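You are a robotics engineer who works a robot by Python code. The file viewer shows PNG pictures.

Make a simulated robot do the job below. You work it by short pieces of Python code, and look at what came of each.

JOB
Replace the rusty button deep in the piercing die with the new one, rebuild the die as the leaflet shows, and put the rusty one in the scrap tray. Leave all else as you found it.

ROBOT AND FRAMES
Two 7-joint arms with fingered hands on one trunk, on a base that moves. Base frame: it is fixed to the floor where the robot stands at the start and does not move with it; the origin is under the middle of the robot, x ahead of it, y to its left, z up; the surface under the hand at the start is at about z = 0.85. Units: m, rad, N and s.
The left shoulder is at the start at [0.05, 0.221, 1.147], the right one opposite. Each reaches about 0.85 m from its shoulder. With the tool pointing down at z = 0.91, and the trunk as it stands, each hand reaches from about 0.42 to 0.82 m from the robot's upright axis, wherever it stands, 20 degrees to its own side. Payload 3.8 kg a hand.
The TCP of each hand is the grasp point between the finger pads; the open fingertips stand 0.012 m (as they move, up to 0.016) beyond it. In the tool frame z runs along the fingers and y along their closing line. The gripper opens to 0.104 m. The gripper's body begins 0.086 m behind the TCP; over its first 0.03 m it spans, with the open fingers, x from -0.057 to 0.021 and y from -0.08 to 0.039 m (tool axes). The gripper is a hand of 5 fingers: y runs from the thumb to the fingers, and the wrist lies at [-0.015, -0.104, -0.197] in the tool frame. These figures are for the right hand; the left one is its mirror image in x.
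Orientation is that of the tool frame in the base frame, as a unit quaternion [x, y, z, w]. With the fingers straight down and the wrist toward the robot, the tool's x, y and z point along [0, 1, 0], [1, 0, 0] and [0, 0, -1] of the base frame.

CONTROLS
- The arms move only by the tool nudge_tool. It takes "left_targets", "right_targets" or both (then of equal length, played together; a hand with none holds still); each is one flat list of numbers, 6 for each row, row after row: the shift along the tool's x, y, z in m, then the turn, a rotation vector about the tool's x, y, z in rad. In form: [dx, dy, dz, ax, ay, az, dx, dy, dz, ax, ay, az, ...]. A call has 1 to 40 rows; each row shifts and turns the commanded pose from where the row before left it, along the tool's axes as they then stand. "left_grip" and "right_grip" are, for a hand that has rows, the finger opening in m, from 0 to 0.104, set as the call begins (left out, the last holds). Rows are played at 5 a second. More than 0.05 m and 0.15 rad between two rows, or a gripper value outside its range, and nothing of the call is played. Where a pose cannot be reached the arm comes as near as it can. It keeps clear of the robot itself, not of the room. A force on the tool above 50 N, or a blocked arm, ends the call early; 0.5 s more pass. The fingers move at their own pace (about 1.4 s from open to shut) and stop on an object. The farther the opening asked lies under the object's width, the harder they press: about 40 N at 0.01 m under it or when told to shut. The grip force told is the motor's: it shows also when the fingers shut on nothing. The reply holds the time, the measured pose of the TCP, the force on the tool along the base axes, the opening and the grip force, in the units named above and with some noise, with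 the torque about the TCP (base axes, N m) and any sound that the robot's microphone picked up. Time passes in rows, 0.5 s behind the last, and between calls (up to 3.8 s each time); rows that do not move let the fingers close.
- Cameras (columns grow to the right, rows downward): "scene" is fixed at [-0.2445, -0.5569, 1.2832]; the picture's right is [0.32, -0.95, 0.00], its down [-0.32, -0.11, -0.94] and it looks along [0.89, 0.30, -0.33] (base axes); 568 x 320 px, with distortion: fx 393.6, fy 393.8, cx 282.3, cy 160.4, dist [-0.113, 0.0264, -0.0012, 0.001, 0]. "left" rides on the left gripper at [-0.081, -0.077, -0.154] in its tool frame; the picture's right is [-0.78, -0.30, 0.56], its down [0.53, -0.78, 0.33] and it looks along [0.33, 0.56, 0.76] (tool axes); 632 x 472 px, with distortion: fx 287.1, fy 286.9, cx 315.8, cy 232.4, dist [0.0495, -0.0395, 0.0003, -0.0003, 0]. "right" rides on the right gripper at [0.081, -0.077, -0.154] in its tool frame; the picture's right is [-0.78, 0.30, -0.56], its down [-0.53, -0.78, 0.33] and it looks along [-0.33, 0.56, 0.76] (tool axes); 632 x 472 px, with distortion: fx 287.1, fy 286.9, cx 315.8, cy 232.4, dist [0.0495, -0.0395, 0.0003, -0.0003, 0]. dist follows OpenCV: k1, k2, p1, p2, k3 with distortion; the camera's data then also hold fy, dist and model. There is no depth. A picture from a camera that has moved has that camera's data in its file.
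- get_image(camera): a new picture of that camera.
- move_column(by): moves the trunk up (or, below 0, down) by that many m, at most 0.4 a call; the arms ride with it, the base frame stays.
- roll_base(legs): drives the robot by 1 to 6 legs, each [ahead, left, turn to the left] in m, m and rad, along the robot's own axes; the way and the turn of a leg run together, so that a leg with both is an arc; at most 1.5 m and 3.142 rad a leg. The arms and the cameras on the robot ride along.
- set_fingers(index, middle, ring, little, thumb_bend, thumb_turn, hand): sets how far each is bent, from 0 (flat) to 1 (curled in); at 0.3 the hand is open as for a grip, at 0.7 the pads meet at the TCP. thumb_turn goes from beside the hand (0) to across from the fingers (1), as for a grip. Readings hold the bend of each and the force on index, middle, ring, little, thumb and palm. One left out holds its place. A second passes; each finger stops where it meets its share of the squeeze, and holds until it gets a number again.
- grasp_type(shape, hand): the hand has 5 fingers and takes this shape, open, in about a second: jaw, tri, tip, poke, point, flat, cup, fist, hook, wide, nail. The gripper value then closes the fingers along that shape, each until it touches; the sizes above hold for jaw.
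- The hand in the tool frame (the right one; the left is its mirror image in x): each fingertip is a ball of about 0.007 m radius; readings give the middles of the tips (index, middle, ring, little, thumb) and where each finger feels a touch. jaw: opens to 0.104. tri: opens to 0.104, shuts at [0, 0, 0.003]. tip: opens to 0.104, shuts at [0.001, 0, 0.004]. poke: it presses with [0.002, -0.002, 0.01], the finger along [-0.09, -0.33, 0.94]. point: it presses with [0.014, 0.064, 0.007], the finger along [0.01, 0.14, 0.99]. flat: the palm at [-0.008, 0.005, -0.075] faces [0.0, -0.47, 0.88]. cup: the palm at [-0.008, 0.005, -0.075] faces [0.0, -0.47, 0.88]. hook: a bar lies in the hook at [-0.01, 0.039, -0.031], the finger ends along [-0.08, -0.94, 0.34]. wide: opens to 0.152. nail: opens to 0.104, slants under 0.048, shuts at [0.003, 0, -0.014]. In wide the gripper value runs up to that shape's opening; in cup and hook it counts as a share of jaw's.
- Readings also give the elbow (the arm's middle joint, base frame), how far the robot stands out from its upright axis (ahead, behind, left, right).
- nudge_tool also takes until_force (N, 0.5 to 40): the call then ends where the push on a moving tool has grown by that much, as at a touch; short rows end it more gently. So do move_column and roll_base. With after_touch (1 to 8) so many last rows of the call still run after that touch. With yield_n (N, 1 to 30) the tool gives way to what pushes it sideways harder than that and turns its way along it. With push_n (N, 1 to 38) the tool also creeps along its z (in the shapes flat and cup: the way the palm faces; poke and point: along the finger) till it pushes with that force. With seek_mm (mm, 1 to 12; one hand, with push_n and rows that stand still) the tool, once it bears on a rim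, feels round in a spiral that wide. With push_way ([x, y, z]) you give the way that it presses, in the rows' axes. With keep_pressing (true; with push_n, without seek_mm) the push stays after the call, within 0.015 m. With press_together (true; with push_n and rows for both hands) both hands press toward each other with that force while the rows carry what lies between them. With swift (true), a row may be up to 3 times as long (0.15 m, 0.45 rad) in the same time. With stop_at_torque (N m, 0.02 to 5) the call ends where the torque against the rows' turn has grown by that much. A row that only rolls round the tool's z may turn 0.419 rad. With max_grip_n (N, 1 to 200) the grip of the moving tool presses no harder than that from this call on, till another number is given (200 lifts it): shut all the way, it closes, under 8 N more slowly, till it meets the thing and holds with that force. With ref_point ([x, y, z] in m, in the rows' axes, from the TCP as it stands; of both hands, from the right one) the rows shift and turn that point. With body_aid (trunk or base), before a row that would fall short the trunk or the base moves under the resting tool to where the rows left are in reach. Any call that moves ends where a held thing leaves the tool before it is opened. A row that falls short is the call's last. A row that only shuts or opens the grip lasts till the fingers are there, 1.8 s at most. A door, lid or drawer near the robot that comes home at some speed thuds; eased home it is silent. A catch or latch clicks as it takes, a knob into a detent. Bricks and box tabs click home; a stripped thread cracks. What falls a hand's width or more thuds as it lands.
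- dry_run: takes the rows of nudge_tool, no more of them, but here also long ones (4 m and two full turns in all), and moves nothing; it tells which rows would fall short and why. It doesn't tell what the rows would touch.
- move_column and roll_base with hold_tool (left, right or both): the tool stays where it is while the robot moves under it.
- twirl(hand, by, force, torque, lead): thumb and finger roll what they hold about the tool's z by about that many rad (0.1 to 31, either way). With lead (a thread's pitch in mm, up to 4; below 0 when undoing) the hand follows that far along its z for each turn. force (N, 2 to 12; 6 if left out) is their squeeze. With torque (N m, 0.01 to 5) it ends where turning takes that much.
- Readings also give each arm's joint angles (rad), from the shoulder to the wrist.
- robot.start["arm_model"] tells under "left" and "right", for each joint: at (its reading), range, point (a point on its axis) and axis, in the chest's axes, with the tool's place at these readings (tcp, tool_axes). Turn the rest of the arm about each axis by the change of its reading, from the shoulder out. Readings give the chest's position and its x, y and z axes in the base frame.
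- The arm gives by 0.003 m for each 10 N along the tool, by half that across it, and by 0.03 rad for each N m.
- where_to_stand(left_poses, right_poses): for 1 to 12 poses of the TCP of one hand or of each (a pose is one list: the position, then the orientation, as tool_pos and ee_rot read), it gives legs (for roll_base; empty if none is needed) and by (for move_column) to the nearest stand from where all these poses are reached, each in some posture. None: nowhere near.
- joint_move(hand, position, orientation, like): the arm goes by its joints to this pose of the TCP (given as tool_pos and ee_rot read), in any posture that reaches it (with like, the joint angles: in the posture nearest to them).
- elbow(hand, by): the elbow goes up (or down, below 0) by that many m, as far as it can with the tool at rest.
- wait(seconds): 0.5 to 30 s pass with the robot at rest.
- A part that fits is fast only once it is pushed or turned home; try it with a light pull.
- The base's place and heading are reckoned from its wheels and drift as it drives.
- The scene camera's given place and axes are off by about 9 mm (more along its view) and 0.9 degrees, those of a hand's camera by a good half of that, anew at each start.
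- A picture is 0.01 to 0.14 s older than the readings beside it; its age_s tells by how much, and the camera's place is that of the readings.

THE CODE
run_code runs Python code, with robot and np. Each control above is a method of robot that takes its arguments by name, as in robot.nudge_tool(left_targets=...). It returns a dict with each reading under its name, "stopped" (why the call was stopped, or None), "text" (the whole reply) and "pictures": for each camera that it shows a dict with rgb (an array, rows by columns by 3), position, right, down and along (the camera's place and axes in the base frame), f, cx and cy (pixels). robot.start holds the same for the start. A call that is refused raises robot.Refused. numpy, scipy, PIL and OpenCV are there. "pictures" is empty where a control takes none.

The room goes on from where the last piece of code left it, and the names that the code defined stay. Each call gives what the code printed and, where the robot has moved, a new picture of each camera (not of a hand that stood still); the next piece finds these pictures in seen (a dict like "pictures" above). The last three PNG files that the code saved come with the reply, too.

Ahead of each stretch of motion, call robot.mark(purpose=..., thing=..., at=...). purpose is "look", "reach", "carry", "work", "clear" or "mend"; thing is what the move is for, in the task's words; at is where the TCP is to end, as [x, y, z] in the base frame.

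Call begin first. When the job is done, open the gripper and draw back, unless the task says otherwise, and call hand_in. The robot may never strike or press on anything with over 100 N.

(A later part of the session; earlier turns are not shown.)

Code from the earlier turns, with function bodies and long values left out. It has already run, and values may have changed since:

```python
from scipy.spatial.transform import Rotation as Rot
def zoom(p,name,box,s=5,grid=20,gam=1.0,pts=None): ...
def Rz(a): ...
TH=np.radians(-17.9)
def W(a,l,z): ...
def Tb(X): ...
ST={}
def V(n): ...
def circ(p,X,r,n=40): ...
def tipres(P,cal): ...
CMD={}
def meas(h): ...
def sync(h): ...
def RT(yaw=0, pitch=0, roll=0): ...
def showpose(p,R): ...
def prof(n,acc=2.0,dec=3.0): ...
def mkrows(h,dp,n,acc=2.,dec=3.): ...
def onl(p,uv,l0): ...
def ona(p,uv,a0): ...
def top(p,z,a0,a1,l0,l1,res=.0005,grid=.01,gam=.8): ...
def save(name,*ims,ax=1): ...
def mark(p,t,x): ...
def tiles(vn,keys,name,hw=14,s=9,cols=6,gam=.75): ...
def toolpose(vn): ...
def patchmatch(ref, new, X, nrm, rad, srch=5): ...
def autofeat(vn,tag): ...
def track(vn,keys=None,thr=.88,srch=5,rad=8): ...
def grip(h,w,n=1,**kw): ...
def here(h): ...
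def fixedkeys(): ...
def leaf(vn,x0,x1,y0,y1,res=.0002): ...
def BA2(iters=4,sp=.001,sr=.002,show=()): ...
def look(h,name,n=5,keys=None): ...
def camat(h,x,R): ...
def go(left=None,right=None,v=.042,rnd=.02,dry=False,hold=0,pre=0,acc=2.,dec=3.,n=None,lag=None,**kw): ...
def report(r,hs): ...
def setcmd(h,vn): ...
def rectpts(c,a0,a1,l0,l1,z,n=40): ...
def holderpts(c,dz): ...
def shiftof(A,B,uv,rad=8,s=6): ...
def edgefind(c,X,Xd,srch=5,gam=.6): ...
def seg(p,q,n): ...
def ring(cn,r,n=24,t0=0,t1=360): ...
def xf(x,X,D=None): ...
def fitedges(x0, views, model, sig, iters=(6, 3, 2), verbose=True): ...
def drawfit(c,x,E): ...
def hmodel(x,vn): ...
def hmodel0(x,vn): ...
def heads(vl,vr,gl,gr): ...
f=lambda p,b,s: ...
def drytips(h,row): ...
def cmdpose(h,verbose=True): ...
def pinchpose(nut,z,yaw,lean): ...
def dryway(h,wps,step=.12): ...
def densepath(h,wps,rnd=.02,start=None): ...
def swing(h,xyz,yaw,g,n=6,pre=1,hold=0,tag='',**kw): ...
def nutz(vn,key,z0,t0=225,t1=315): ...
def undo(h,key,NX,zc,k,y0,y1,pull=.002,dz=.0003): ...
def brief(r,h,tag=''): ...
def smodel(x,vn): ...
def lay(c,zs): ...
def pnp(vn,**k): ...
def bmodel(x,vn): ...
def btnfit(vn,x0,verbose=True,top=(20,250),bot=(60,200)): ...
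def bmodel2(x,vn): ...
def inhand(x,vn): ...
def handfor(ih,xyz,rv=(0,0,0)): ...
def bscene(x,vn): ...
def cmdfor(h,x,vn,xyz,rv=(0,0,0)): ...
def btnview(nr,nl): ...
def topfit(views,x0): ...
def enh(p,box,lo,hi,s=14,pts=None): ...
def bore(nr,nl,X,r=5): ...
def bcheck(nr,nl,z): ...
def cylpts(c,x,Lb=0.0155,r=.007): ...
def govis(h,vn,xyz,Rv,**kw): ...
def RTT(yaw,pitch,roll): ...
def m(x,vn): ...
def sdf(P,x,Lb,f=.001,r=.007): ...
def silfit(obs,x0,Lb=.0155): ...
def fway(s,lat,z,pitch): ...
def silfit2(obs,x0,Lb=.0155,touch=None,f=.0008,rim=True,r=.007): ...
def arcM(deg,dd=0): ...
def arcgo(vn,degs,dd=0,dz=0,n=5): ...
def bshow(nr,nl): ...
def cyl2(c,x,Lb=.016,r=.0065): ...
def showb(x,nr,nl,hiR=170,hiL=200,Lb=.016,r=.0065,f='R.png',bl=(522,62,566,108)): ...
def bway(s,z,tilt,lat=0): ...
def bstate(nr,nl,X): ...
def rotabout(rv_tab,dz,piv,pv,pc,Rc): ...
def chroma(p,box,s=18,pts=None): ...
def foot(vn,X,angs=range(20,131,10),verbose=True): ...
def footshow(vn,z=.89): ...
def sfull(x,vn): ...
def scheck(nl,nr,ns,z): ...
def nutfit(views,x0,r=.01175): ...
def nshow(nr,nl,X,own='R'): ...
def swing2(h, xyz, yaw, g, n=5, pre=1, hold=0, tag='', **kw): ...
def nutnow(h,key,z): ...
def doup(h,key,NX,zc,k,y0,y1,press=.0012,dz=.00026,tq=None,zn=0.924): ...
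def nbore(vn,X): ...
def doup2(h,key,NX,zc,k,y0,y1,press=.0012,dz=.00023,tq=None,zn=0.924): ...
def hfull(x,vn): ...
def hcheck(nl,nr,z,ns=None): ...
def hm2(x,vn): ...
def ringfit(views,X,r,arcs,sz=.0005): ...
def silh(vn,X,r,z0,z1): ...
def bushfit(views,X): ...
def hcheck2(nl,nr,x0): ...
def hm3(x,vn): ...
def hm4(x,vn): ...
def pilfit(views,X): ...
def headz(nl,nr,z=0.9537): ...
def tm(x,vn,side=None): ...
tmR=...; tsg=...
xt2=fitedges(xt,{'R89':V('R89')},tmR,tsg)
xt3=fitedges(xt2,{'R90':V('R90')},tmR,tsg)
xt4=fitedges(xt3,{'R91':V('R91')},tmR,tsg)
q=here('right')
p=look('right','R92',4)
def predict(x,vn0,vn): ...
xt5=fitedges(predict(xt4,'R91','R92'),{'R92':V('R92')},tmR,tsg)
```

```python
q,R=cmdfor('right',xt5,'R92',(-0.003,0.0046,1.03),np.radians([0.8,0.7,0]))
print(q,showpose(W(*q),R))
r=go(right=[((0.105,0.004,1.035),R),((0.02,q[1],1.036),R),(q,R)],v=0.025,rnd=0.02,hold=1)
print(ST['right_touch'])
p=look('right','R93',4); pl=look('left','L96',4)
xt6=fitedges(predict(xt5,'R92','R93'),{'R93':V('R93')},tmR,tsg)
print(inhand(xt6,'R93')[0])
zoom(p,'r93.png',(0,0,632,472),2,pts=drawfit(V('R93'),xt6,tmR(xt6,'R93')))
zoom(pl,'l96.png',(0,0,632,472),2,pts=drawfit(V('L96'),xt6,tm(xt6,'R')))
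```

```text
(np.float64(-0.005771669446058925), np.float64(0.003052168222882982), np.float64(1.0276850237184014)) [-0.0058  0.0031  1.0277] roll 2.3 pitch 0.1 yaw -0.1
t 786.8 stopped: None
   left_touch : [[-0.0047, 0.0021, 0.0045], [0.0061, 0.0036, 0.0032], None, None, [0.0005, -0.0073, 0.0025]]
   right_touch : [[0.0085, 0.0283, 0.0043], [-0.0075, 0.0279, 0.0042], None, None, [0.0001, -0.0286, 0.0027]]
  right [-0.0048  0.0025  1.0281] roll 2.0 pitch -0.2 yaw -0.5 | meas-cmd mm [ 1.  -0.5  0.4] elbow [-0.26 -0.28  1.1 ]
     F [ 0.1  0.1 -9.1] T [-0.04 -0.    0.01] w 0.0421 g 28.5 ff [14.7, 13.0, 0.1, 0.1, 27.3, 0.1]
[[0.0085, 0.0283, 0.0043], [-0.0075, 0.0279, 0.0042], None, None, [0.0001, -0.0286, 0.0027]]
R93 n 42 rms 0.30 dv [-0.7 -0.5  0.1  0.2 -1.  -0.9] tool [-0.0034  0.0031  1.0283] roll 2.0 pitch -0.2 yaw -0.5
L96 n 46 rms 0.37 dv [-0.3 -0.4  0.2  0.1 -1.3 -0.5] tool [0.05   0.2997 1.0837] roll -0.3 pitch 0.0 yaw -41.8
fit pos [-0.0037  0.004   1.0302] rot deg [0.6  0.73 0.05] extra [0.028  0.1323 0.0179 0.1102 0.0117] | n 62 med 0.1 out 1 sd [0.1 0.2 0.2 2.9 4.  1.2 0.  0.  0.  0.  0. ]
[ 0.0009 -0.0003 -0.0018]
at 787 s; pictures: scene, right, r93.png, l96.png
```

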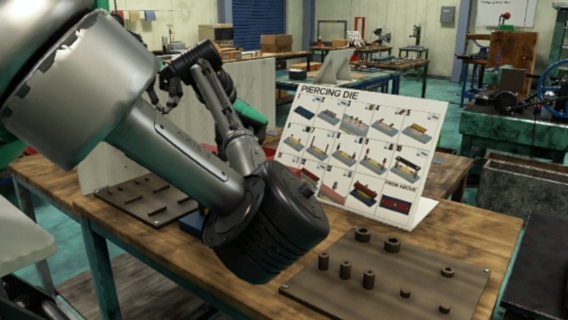

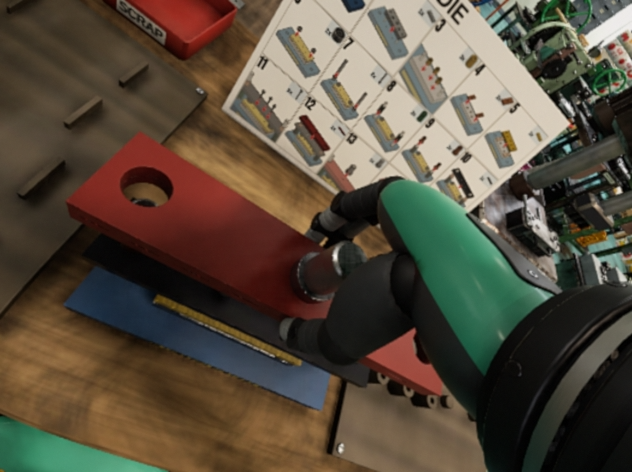

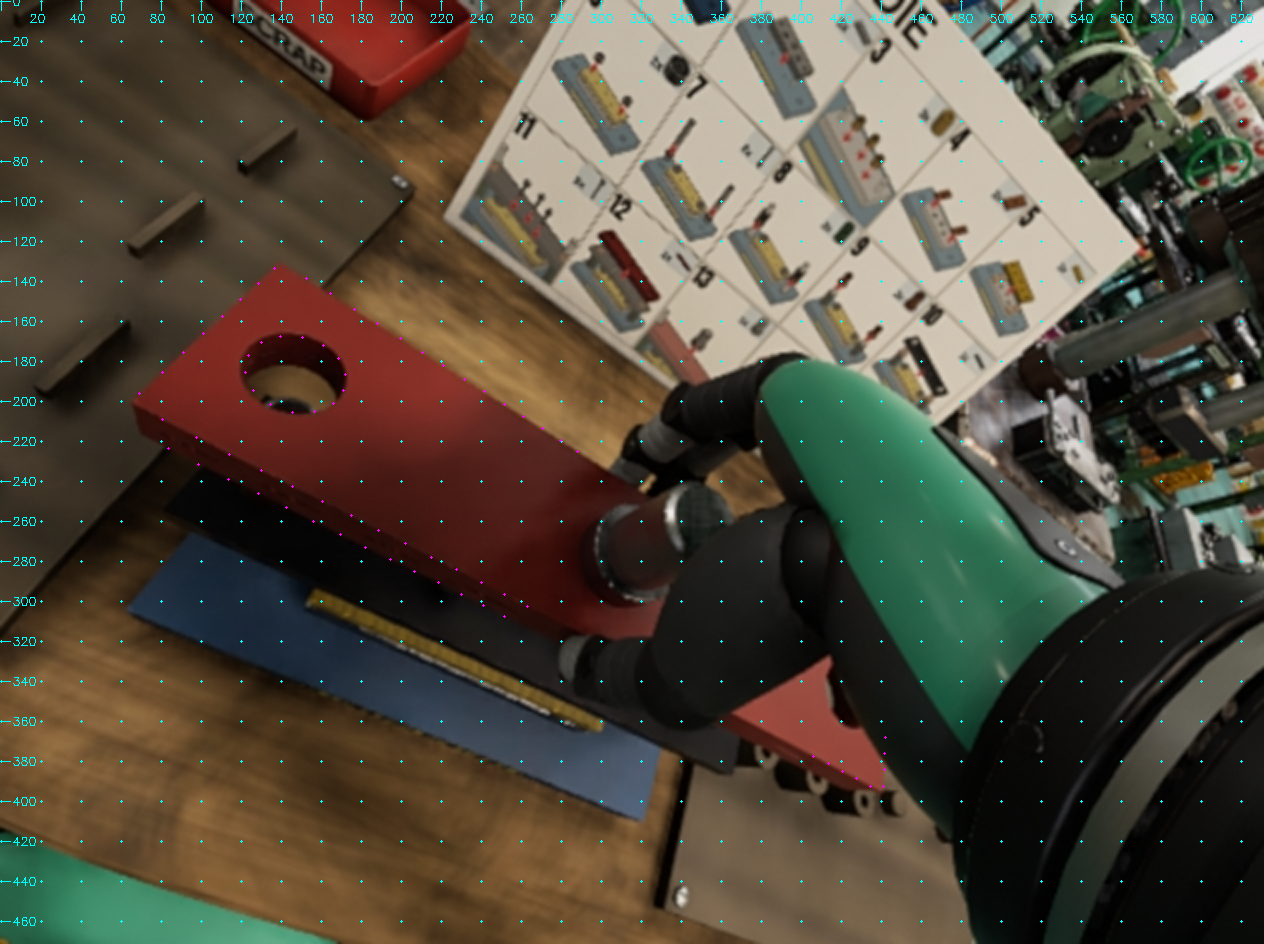

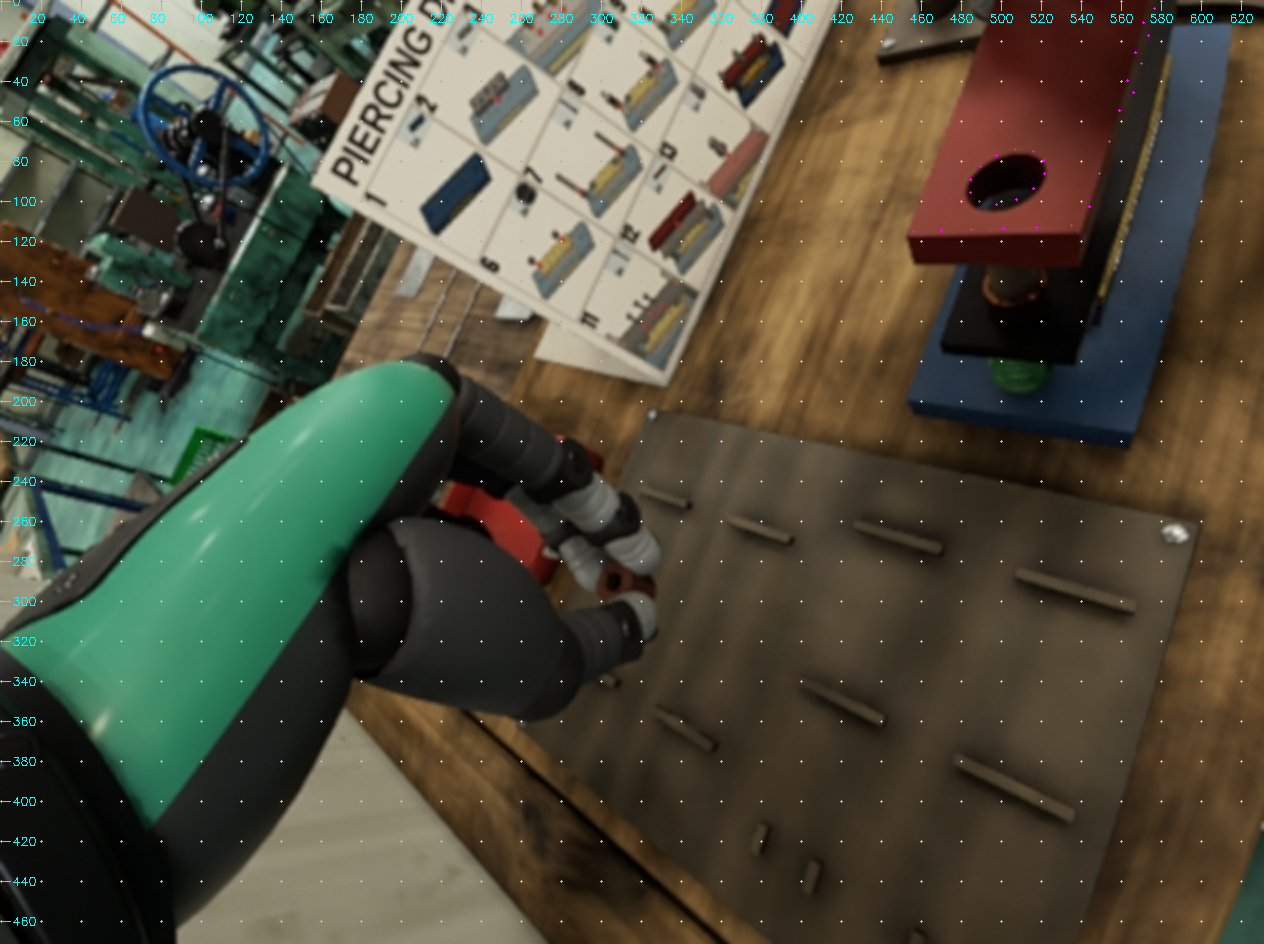

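```python
def tmB(x,vn):
    w,L,t,hl,hr=x[6:11]
    if vn[0]=='R': return tmR(x,vn)
    return [seg((w,.05,0),(w,.128,0),12),seg((-w,.06,0),(-w,.128,0),10),ring((0,hl,0),hr,16),seg((-w+.003,L,0),(w-.003,L,0),10),seg((-w+.003,L,-t),(w-.003,L,-t),10),seg((w,L,-.003),(w,L,-t+.003),3)]
xb=fitedges(xt6,{'R93':V('R93'),'L96':V('L96')},tmB,tsg)
sg2=list(tsg); sg2[6:]=[3e-4,5e-4,5e-4,4e-4,4e-4]
xb2=fitedges(xb,{'R93':V('R93'),'L96':V('L96')},tmB,sg2)
for x in (xt6,xb,xb2):
    print('holes',[np.round(Tb(xf(x,np.array([[0,s*x[9],-x[8]]]))[0]),4) for s in (1,-1)])
zoom(pl,'l96.png',(430,0,632,230),5,pts=drawfit(V('L96'),xb2,tmB(xb2,'L96')),gam=.7)
zoom(p,'r93.png',(40,110,460,410),3,pts=drawfit(V('R93'),xb2,tmB(xb2,'R93')),gam=.7)
```

```text
fit pos [-0.004   0.0048  1.0312] rot deg [-0.82  0.41 -0.36] extra [0.028  0.1323 0.0179 0.1102 0.0117] | n 116 med 0.21 out 6 sd [0.1 0.1 0.2 1.5 4.2 0.9 0.  0.  0.  0.  0. ]
fit pos [-0.0043  0.0048  1.0314] rot deg [-0.88 -0.42 -0.4 ] extra [0.0277 0.1322 0.0189 0.1103 0.0122] | n 128 med 0.19 out 0 sd [0.1 0.3 0.3 2.4 4.9 1.1 0.1 0.3 0.3 0.3 0.1]
holes [array([-0.004 ,  0.1144,  1.0134]), array([-0.0039, -0.1061,  1.0111])]
holes [array([-0.0035,  0.1147,  1.0117]), array([-0.0049, -0.1057,  1.0148])]
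holes [array([-0.0033,  0.1148,  1.0108]), array([-0.0049, -0.1058,  1.0142])]
at 787 s; pictures: l96.png, r93.png
```

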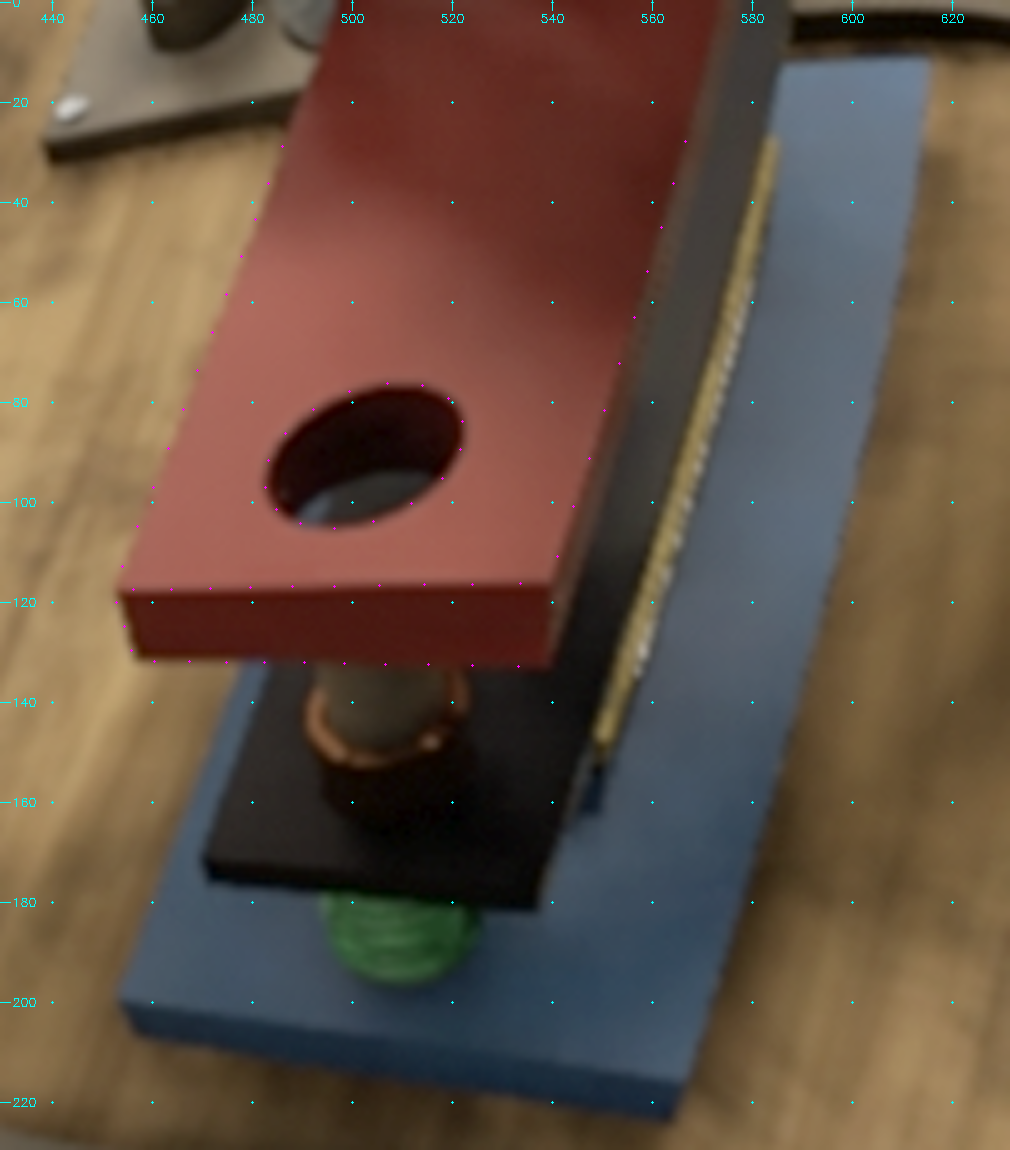

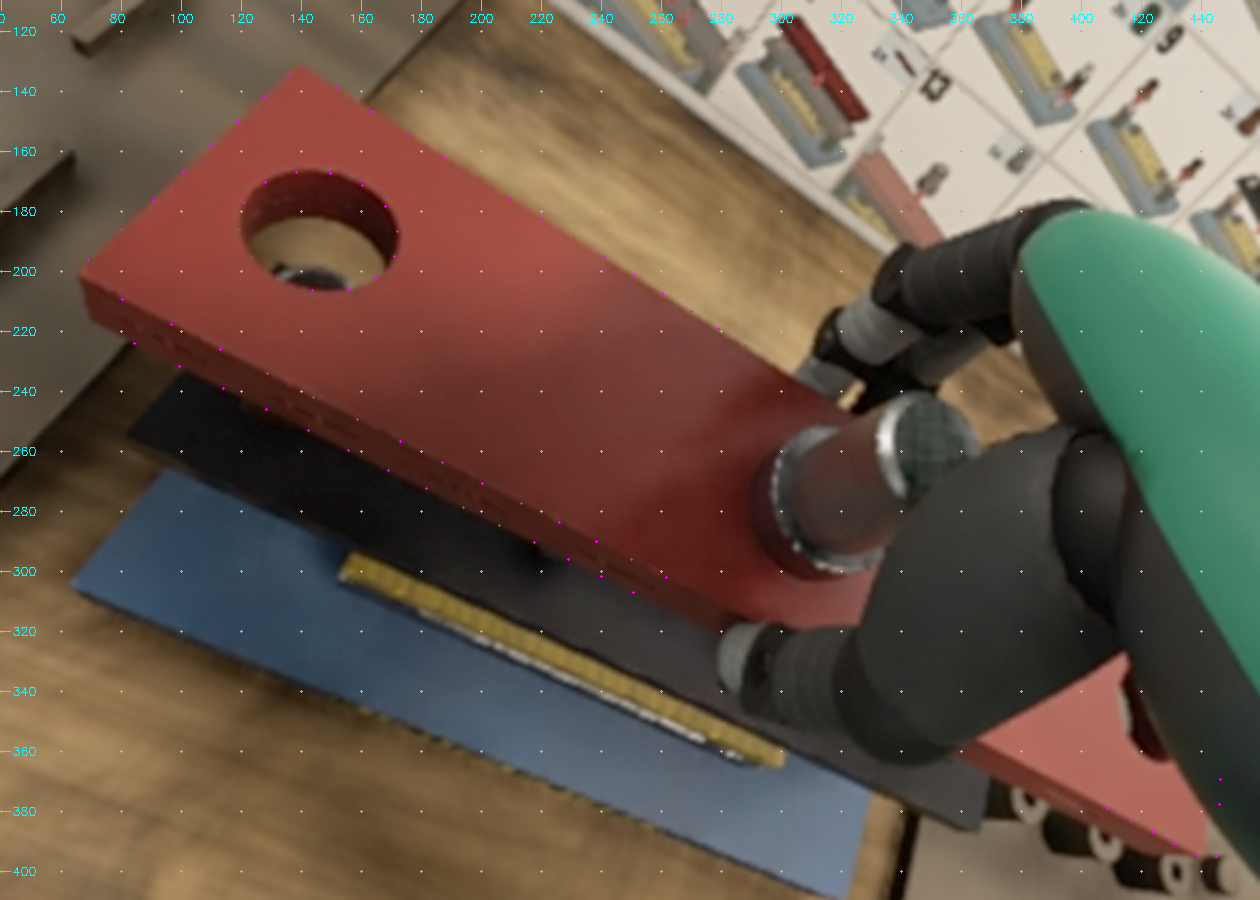

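```python
x=xt6.copy(); x[:3]=[-0.0038,0.0044,1.0302]; x[3:6]=np.radians([-0.1,-0.2,-0.1])
q,R=cmdfor('right',x,'R93',(-0.003,0.0046,0.989))
print(q,showpose(W(*q),R))
r=go(right=[((q[0],q[1],q[2]+0.033),R),(q,R)],n=10,rnd=0.004,hold=1,until_force=4)
print(ST['right_touch'])
p=look('right','R94',4); pl=look('left','L97',4)
xt7=fitedges(predict(xt6,'R93','R94'),{'R94':V('R94')},tmR,tsg)
xb=fitedges(xt7,{'R94':V('R94'),'L97':V('L97')},tmB,tsg)
print(inhand(xt7,'R94')[0])
for x in (xt7,xb):
    print('holes',[np.round(Tb(xf(x,np.array([[0,s*x[9],-x[8]]]))[0]),4) for s in (1,-1)])
zoom(pl,'l97.png',(430,0,632,230),5,pts=drawfit(V('L97'),xb,tmB(xb,'L97')),gam=.7)
zoom(p,'r94.png',(40,110,460,410),3,pts=drawfit(V('R94'),xt7,tmB(xt7,'R94')),gam=.7)
```

```text
(np.float64(-0.004976191782352531), np.float64(0.0032561688798534), np.float64(0.9864815447407537)) [-0.005   0.0033  0.9865] roll 2.4 pitch -0.1 yaw 0.0
t 789.2 stopped: None
   left_touch : [[-0.0041, 0.0027, 0.0046], [0.0059, 0.0045, 0.0037], None, None, [-0.0001, -0.0073, 0.0023]]
   right_touch : [[0.0091, 0.0278, 0.0041], [-0.0076, 0.0278, 0.0046], None, None, [0.0003, -0.0283, 0.0032]]
  right [-0.0038  0.0023  0.9872] roll 2.0 pitch -0.2 yaw -0.4 | meas-cmd mm [ 1.2 -0.9  0.7] elbow [-0.27 -0.29  1.09]
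     F [ 0.  -0.1 -9.1] T [ 0.03  0.02 -0.01] w 0.0421 g 28.7 ff [14.6, 13.1, 0.1, 0.1, 27.2, 0.0]
[[0.0091, 0.0278, 0.0041], [-0.0076, 0.0278, 0.0046], None, None, [0.0003, -0.0283, 0.0032]]
R94 n 45 rms 0.37 dv [ 0.8 -0.3  0.4 -0.3 -0.7 -1.7] tool [-0.0022  0.0031  0.9877] roll 2.0 pitch -0.2 yaw -0.5
L97 n 48 rms 0.30 dv [-0.5 -0.5  0.2  0.1 -0.9 -0.3] tool [0.0501 0.2997 1.0837] roll -0.3 pitch -0.0 yaw -41.8
fit pos [-0.0025  0.0041  0.9893] rot deg [0.35 0.95 0.07] extra [0.028  0.1323 0.0179 0.1102 0.0117] | n 61 med 0.1 out 2 sd [0.1 0.2 0.2 2.8 4.  1.1 0.  0.  0.  0.  0. ]
fit pos [-0.0023  0.0048  0.9889] rot deg [-0.3   0.22 -0.1 ] extra [0.028  0.1323 0.0179 0.1102 0.0117] | n 113 med 0.29 out 5 sd [0.1 0.1 0.2 1.6 4.1 0.9 0.  0.  0.  0.  0. ]
[ 0.0011 -0.0002 -0.0016]
holes [array([-0.0029,  0.1144,  0.972 ]), array([-0.0026, -0.1061,  0.9707])]
holes [array([-0.0022,  0.115 ,  0.9704]), array([-0.0026, -0.1055,  0.9716])]
at 789 s; pictures: scene, right, l97.png, r94.png
```

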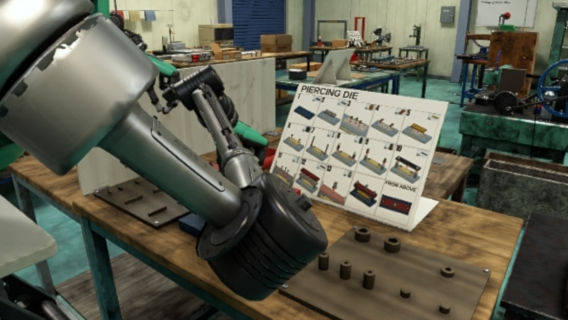

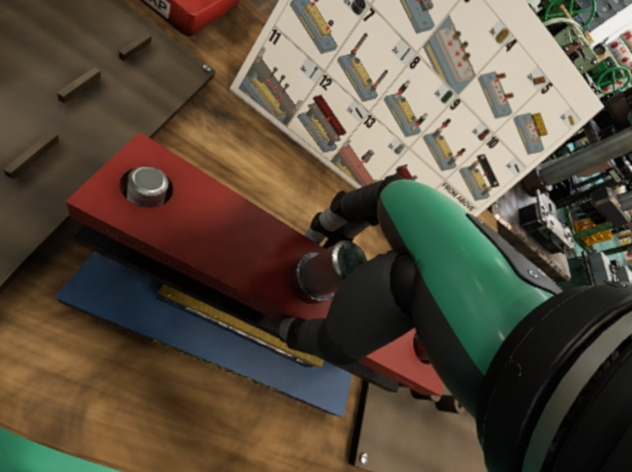

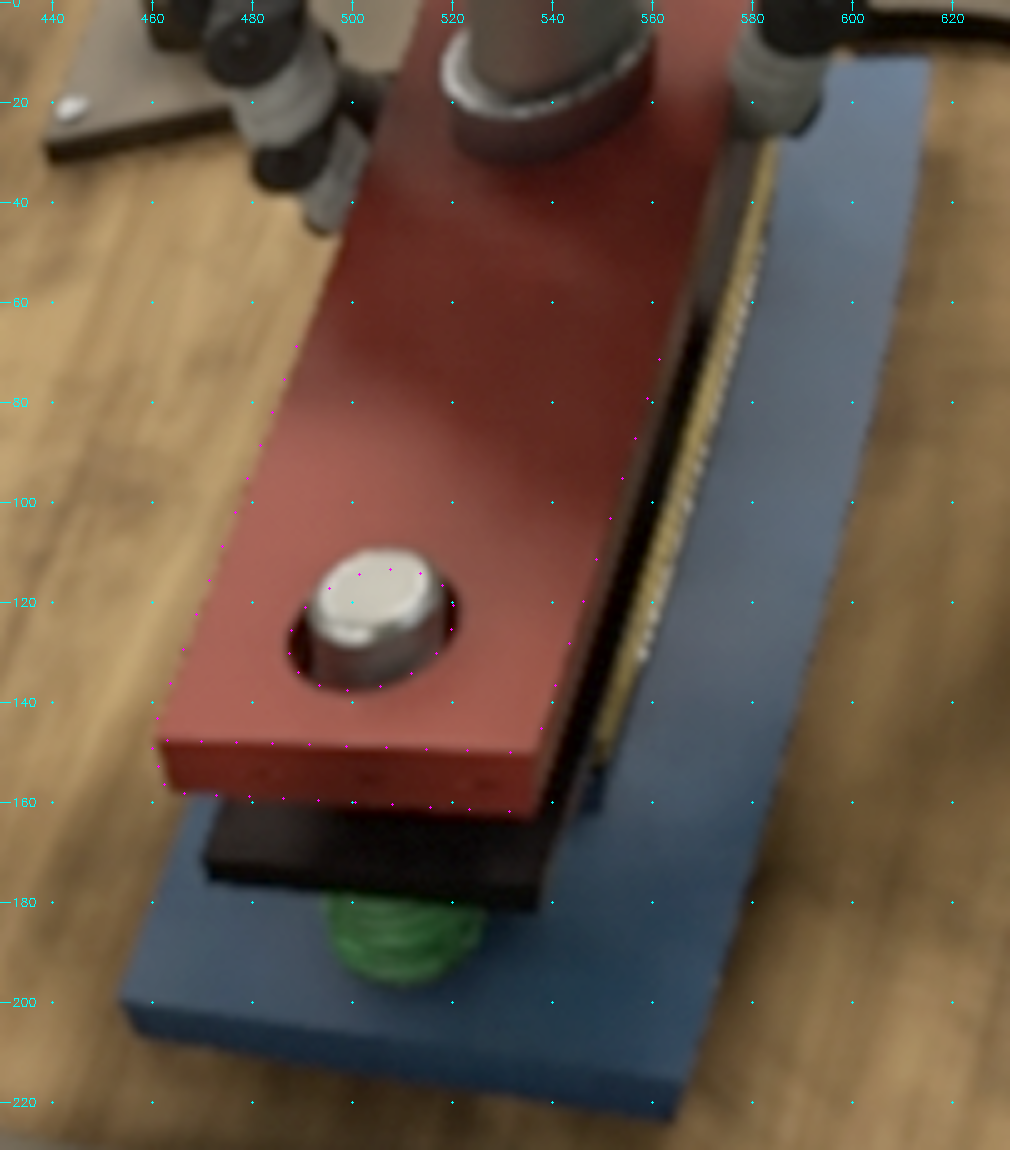

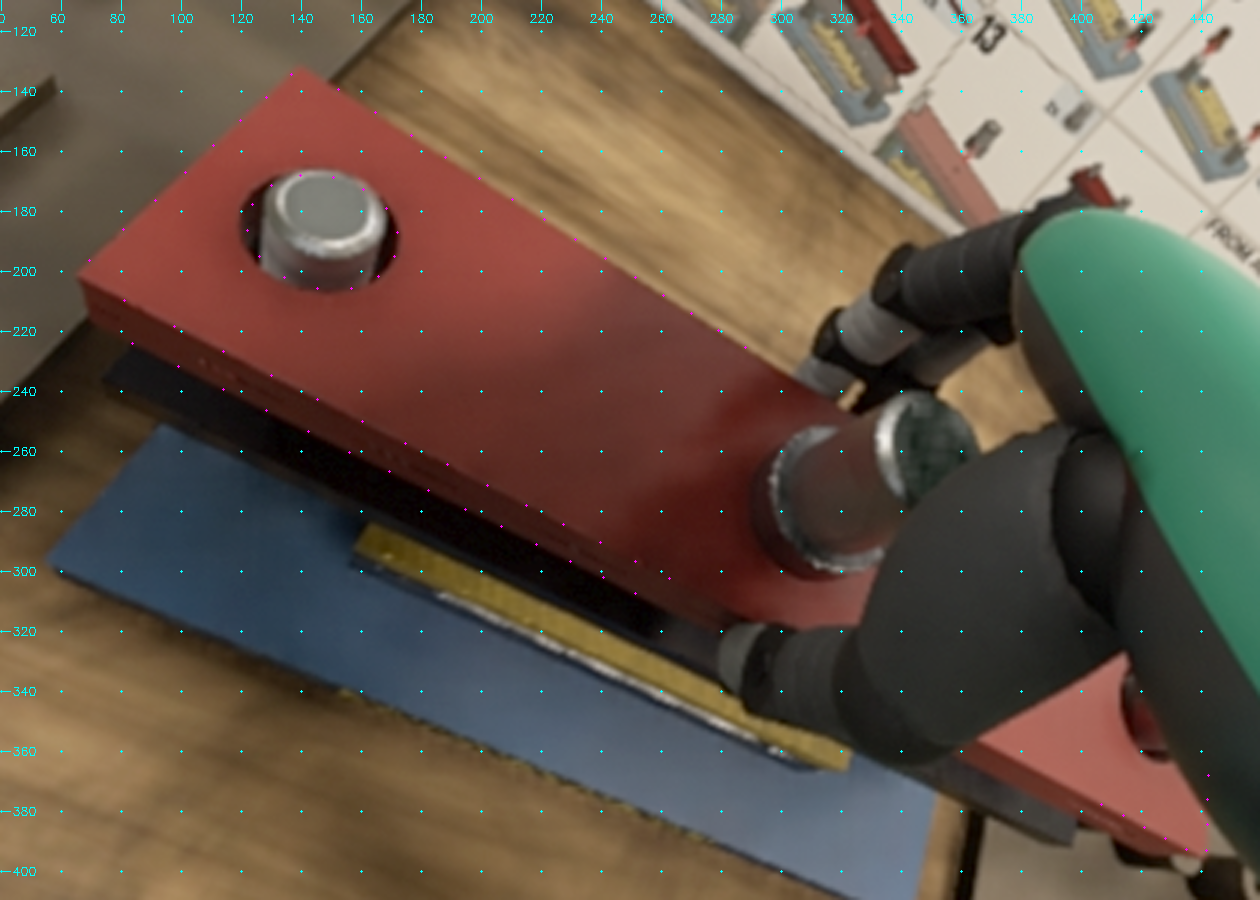

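```python
q=here('right'); R=CMD['right'][1]
r=go(right=[((q[0]-0.0004,q[1],q[2]-0.004),R),((q[0]-0.0004,q[1],q[2]-0.026),R)],n=11,rnd=0.001,acc=1,dec=1.5,hold=1,until_force=9)
print(ST['right_touch'])
p=look('right','R95',4); pl=look('left','L98',4)
xt8=fitedges(predict(xt7,'R94','R95'),{'R95':V('R95')},tmR,tsg)
xb=fitedges(xt8,{'R95':V('R95'),'L98':V('L98')},tmB,tsg)
print(inhand(xt8,'R95')[0])
for x in (xt8,xb):
    print('holes',[np.round(Tb(xf(x,np.array([[0,s*x[9],-x[8]]]))[0]),4) for s in (1,-1)])
zoom(pl,'l98.png',(430,0,632,230),5,pts=drawfit(V('L98'),xb,tmB(xb,'L98')),gam=.7)
zoom(p,'r95.png',(40,110,460,410),3,pts=drawfit(V('R95'),xt8,tmB(xt8,'R95')),gam=.7)
```

```text
t 791.8 stopped: None
   left_touch : [[-0.0036, 0.0004, 0.0029], [0.0063, 0.0043, 0.0052], None, None, [0.0014, -0.0078, 0.0023]]
   right_touch : [[0.0092, 0.0278, 0.0037], [-0.0076, 0.0284, 0.0038], None, None, [-0.0002, -0.0283, 0.0027]]
  right [-0.0038  0.0021  0.9624] roll 2.5 pitch -0.5 yaw -0.3 | meas-cmd mm [ 1.5 -1.1  1.9] elbow [-0.28 -0.29  1.08]
     F [ 1.2 -2.1 -6.6] T [-0.04 -0.01  0.03] w 0.0421 g 28.4 ff [14.7, 13.5, 0.0, 0.1, 27.4, 0.0]
[[0.0092, 0.0278, 0.0037], [-0.0076, 0.0284, 0.0038], None, None, [-0.0002, -0.0283, 0.0027]]
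R95 n 45 rms 0.38 dv [ 0.6  0.1  0.3 -1.3 -0.1 -1.2] tool [-0.0033  0.0033  0.9634] roll 2.3 pitch -0.6 yaw -0.4
L98 n 48 rms 0.29 dv [ 1.2  0.  -0.2 -0.8  1.2 -2.5] tool [0.0499 0.2994 1.0839] roll -0.3 pitch -0.0 yaw -41.8
fit pos [-0.0035  0.0042  0.9651] rot deg [0.56 1.22 0.27] extra [0.028  0.1323 0.0179 0.1102 0.0117] | n 56 med 0.08 out 1 sd [0.1 0.2 0.2 3.2 4.3 1.2 0.  0.  0.  0.  0. ]
fit pos [-0.0034  0.0049  0.9646] rot deg [-0.02  0.8   0.14] extra [0.028  0.1323 0.0179 0.1102 0.0117] | n 112 med 0.31 out 6 sd [0.1 0.1 0.2 1.6 6.2 0.9 0.  0.  0.  0.  0. ]
[ 0.001  -0.0002 -0.0017]
holes [array([-0.0044,  0.1146,  0.9482]), array([-0.0034, -0.1059,  0.9461])]
holes [array([-0.0039,  0.1152,  0.9466]), array([-0.0034, -0.1053,  0.9467])]
at 792 s; pictures: scene, right, l98.png, r95.png
```

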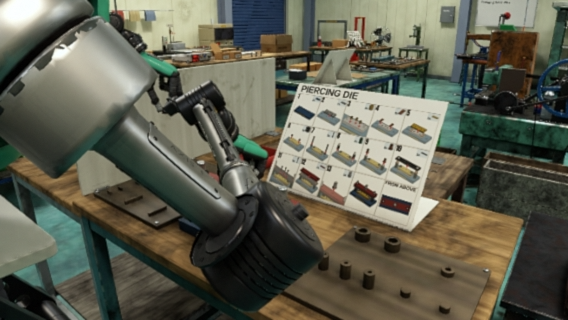

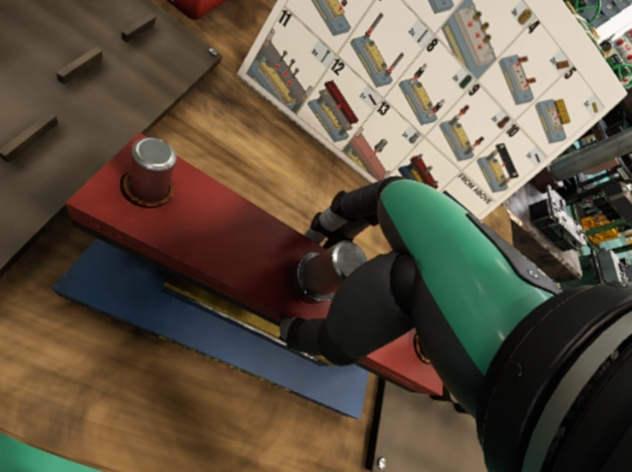

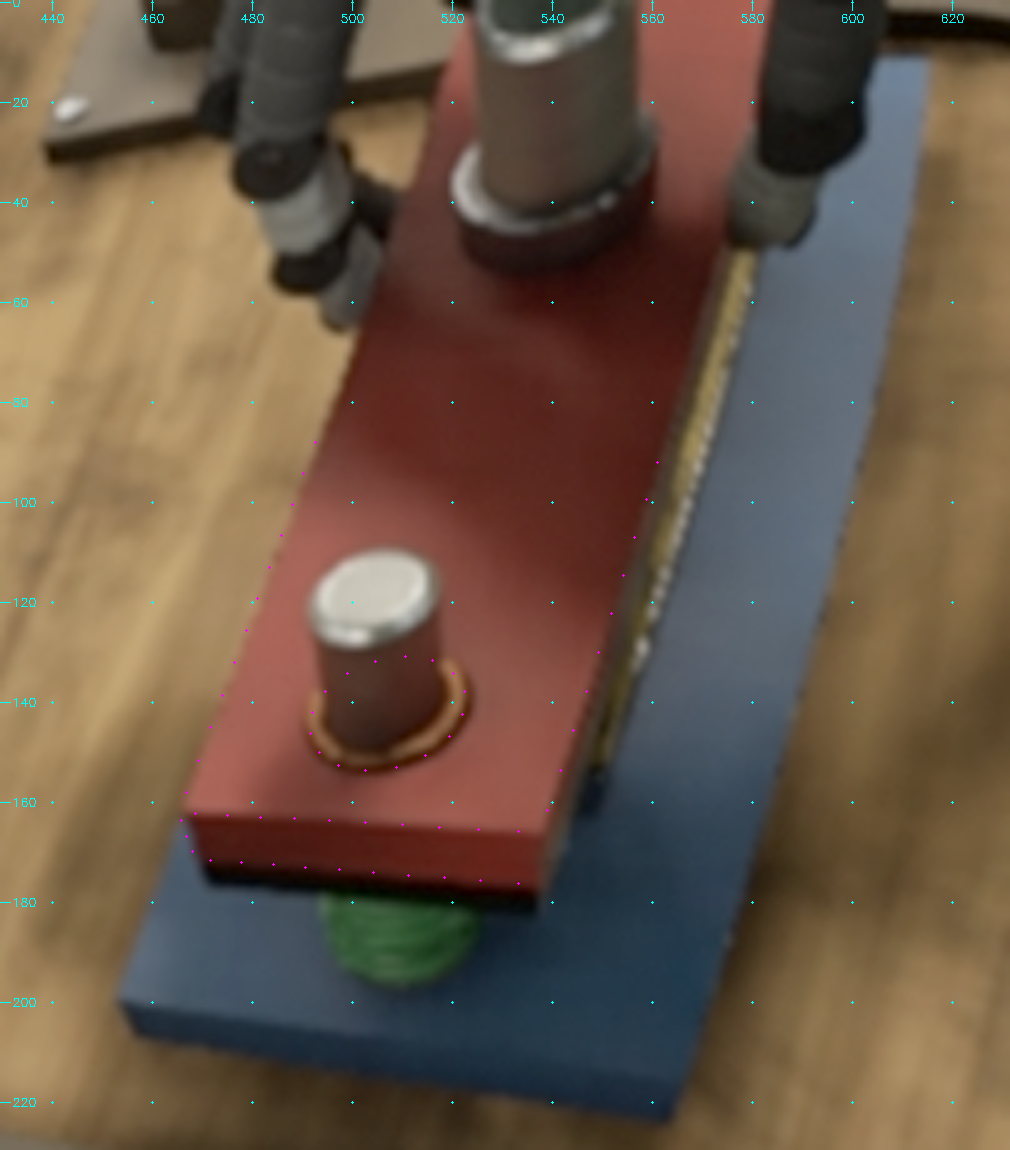

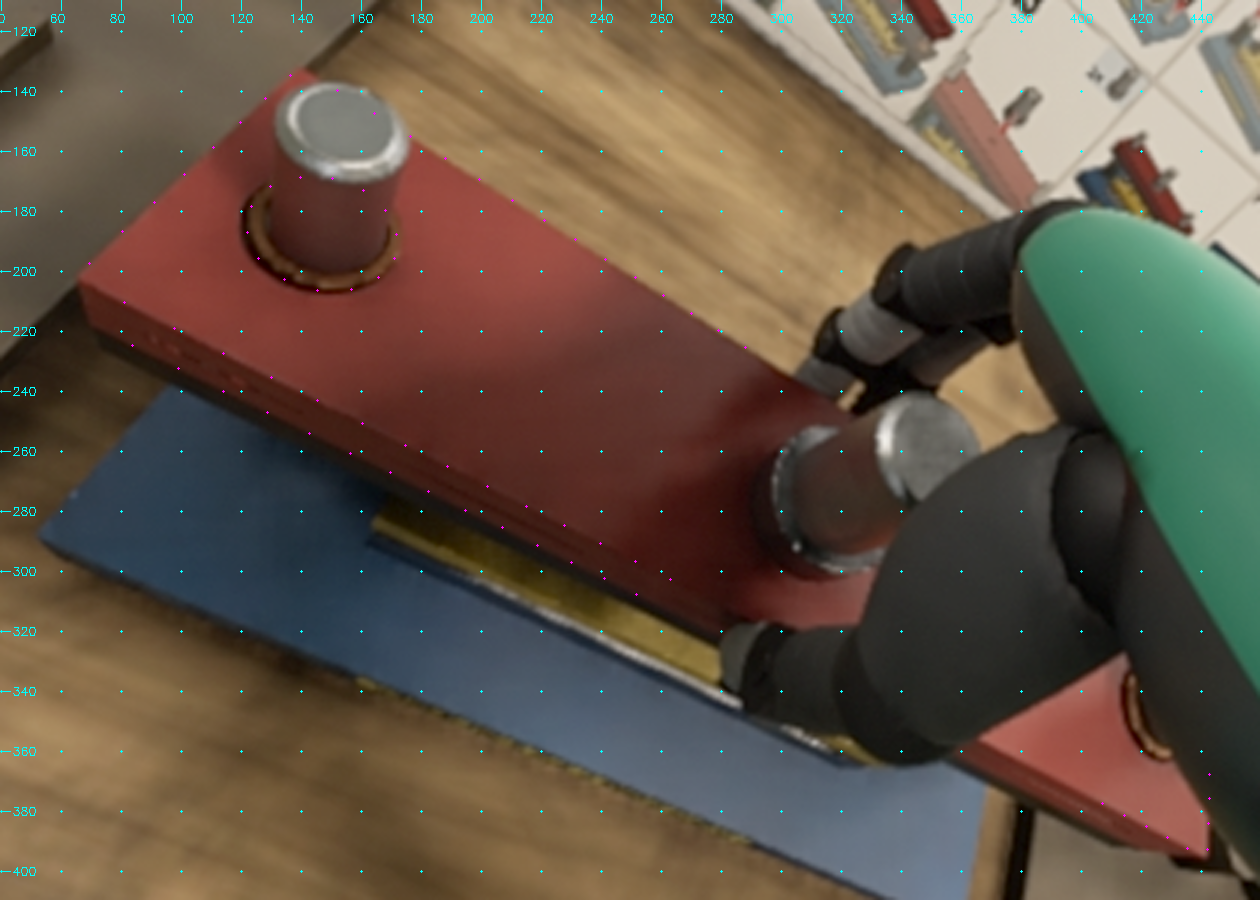

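```python
mark('work','top plate',(-0.003,0.0046,0.961))
q=here('right'); R=CMD['right'][1]
r=go(right=[((q[0],q[1],q[2]-0.0045),R)],n=4,acc=1,dec=1,hold=2,until_force=16)
p=look('right','R96',4); pl=look('left','L99',4)
xt9=fitedges(xt8,{'R96':V('R96')},tmR,tsg)
xb=fitedges(xt9,{'R96':V('R96'),'L99':V('L99')},tmB,tsg)
print(inhand(xt9,'R96')[0])
```

```text
t 793.2 stopped: None
   left_touch : [[-0.0038, 0.001, 0.0026], [0.0052, 0.0035, 0.0048], None, None, [0.0006, -0.0085, 0.0035]]
   right_mean force : [ 1.05 -2.37  2.4 ]
   right_touch : [[0.0095, 0.0275, 0.0041], [-0.0084, 0.0281, 0.0032], None, None, [0.0008, -0.0275, 0.0029]]
  right [-0.0046  0.0036  0.9623] roll 2.3 pitch -0.3 yaw -0.5 | meas-cmd mm [0.8 0.3 6.3] elbow [-0.28 -0.29  1.08]
     F [ 0.3 -1.8  2.3] T [ 0.01 -0.06  0.04] w 0.0421 g 28.4 ff [15.2, 13.8, 0.1, 0.1, 27.6, 0.1]
R96 n 44 rms 0.38 dv [ 0.8  0.5  1.  -3.2  1.4 -0.5] tool [-0.0033  0.0033  0.9627] roll 2.4 pitch -0.5 yaw -0.4
L99 n 47 rms 0.27 dv [ 0.3 -0.6 -0.7  0.7 -1.2  0.7] tool [0.0493 0.2994 1.0841] roll -0.3 pitch 0.0 yaw -41.7
fit pos [-0.0034  0.0042  0.9651] rot deg [0.46 1.08 0.27] extra [0.028  0.1323 0.0179 0.1102 0.0117] | n 57 med 0.08 out 3 sd [0.1 0.2 0.2 3.2 4.1 1.2 0.  0.  0.  0.  0. ]
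fit pos [-0.0033  0.0049  0.9648] rot deg [-0.1   0.48  0.16] extra [0.028  0.1323 0.0179 0.1102 0.0117] | n 111 med 0.36 out 8 sd [0.1 0.1 0.2 1.6 6.  0.9 0.  0.  0.  0.  0. ]
[ 0.001  -0.0001 -0.0023]
at 793 s; pictures: scene
```

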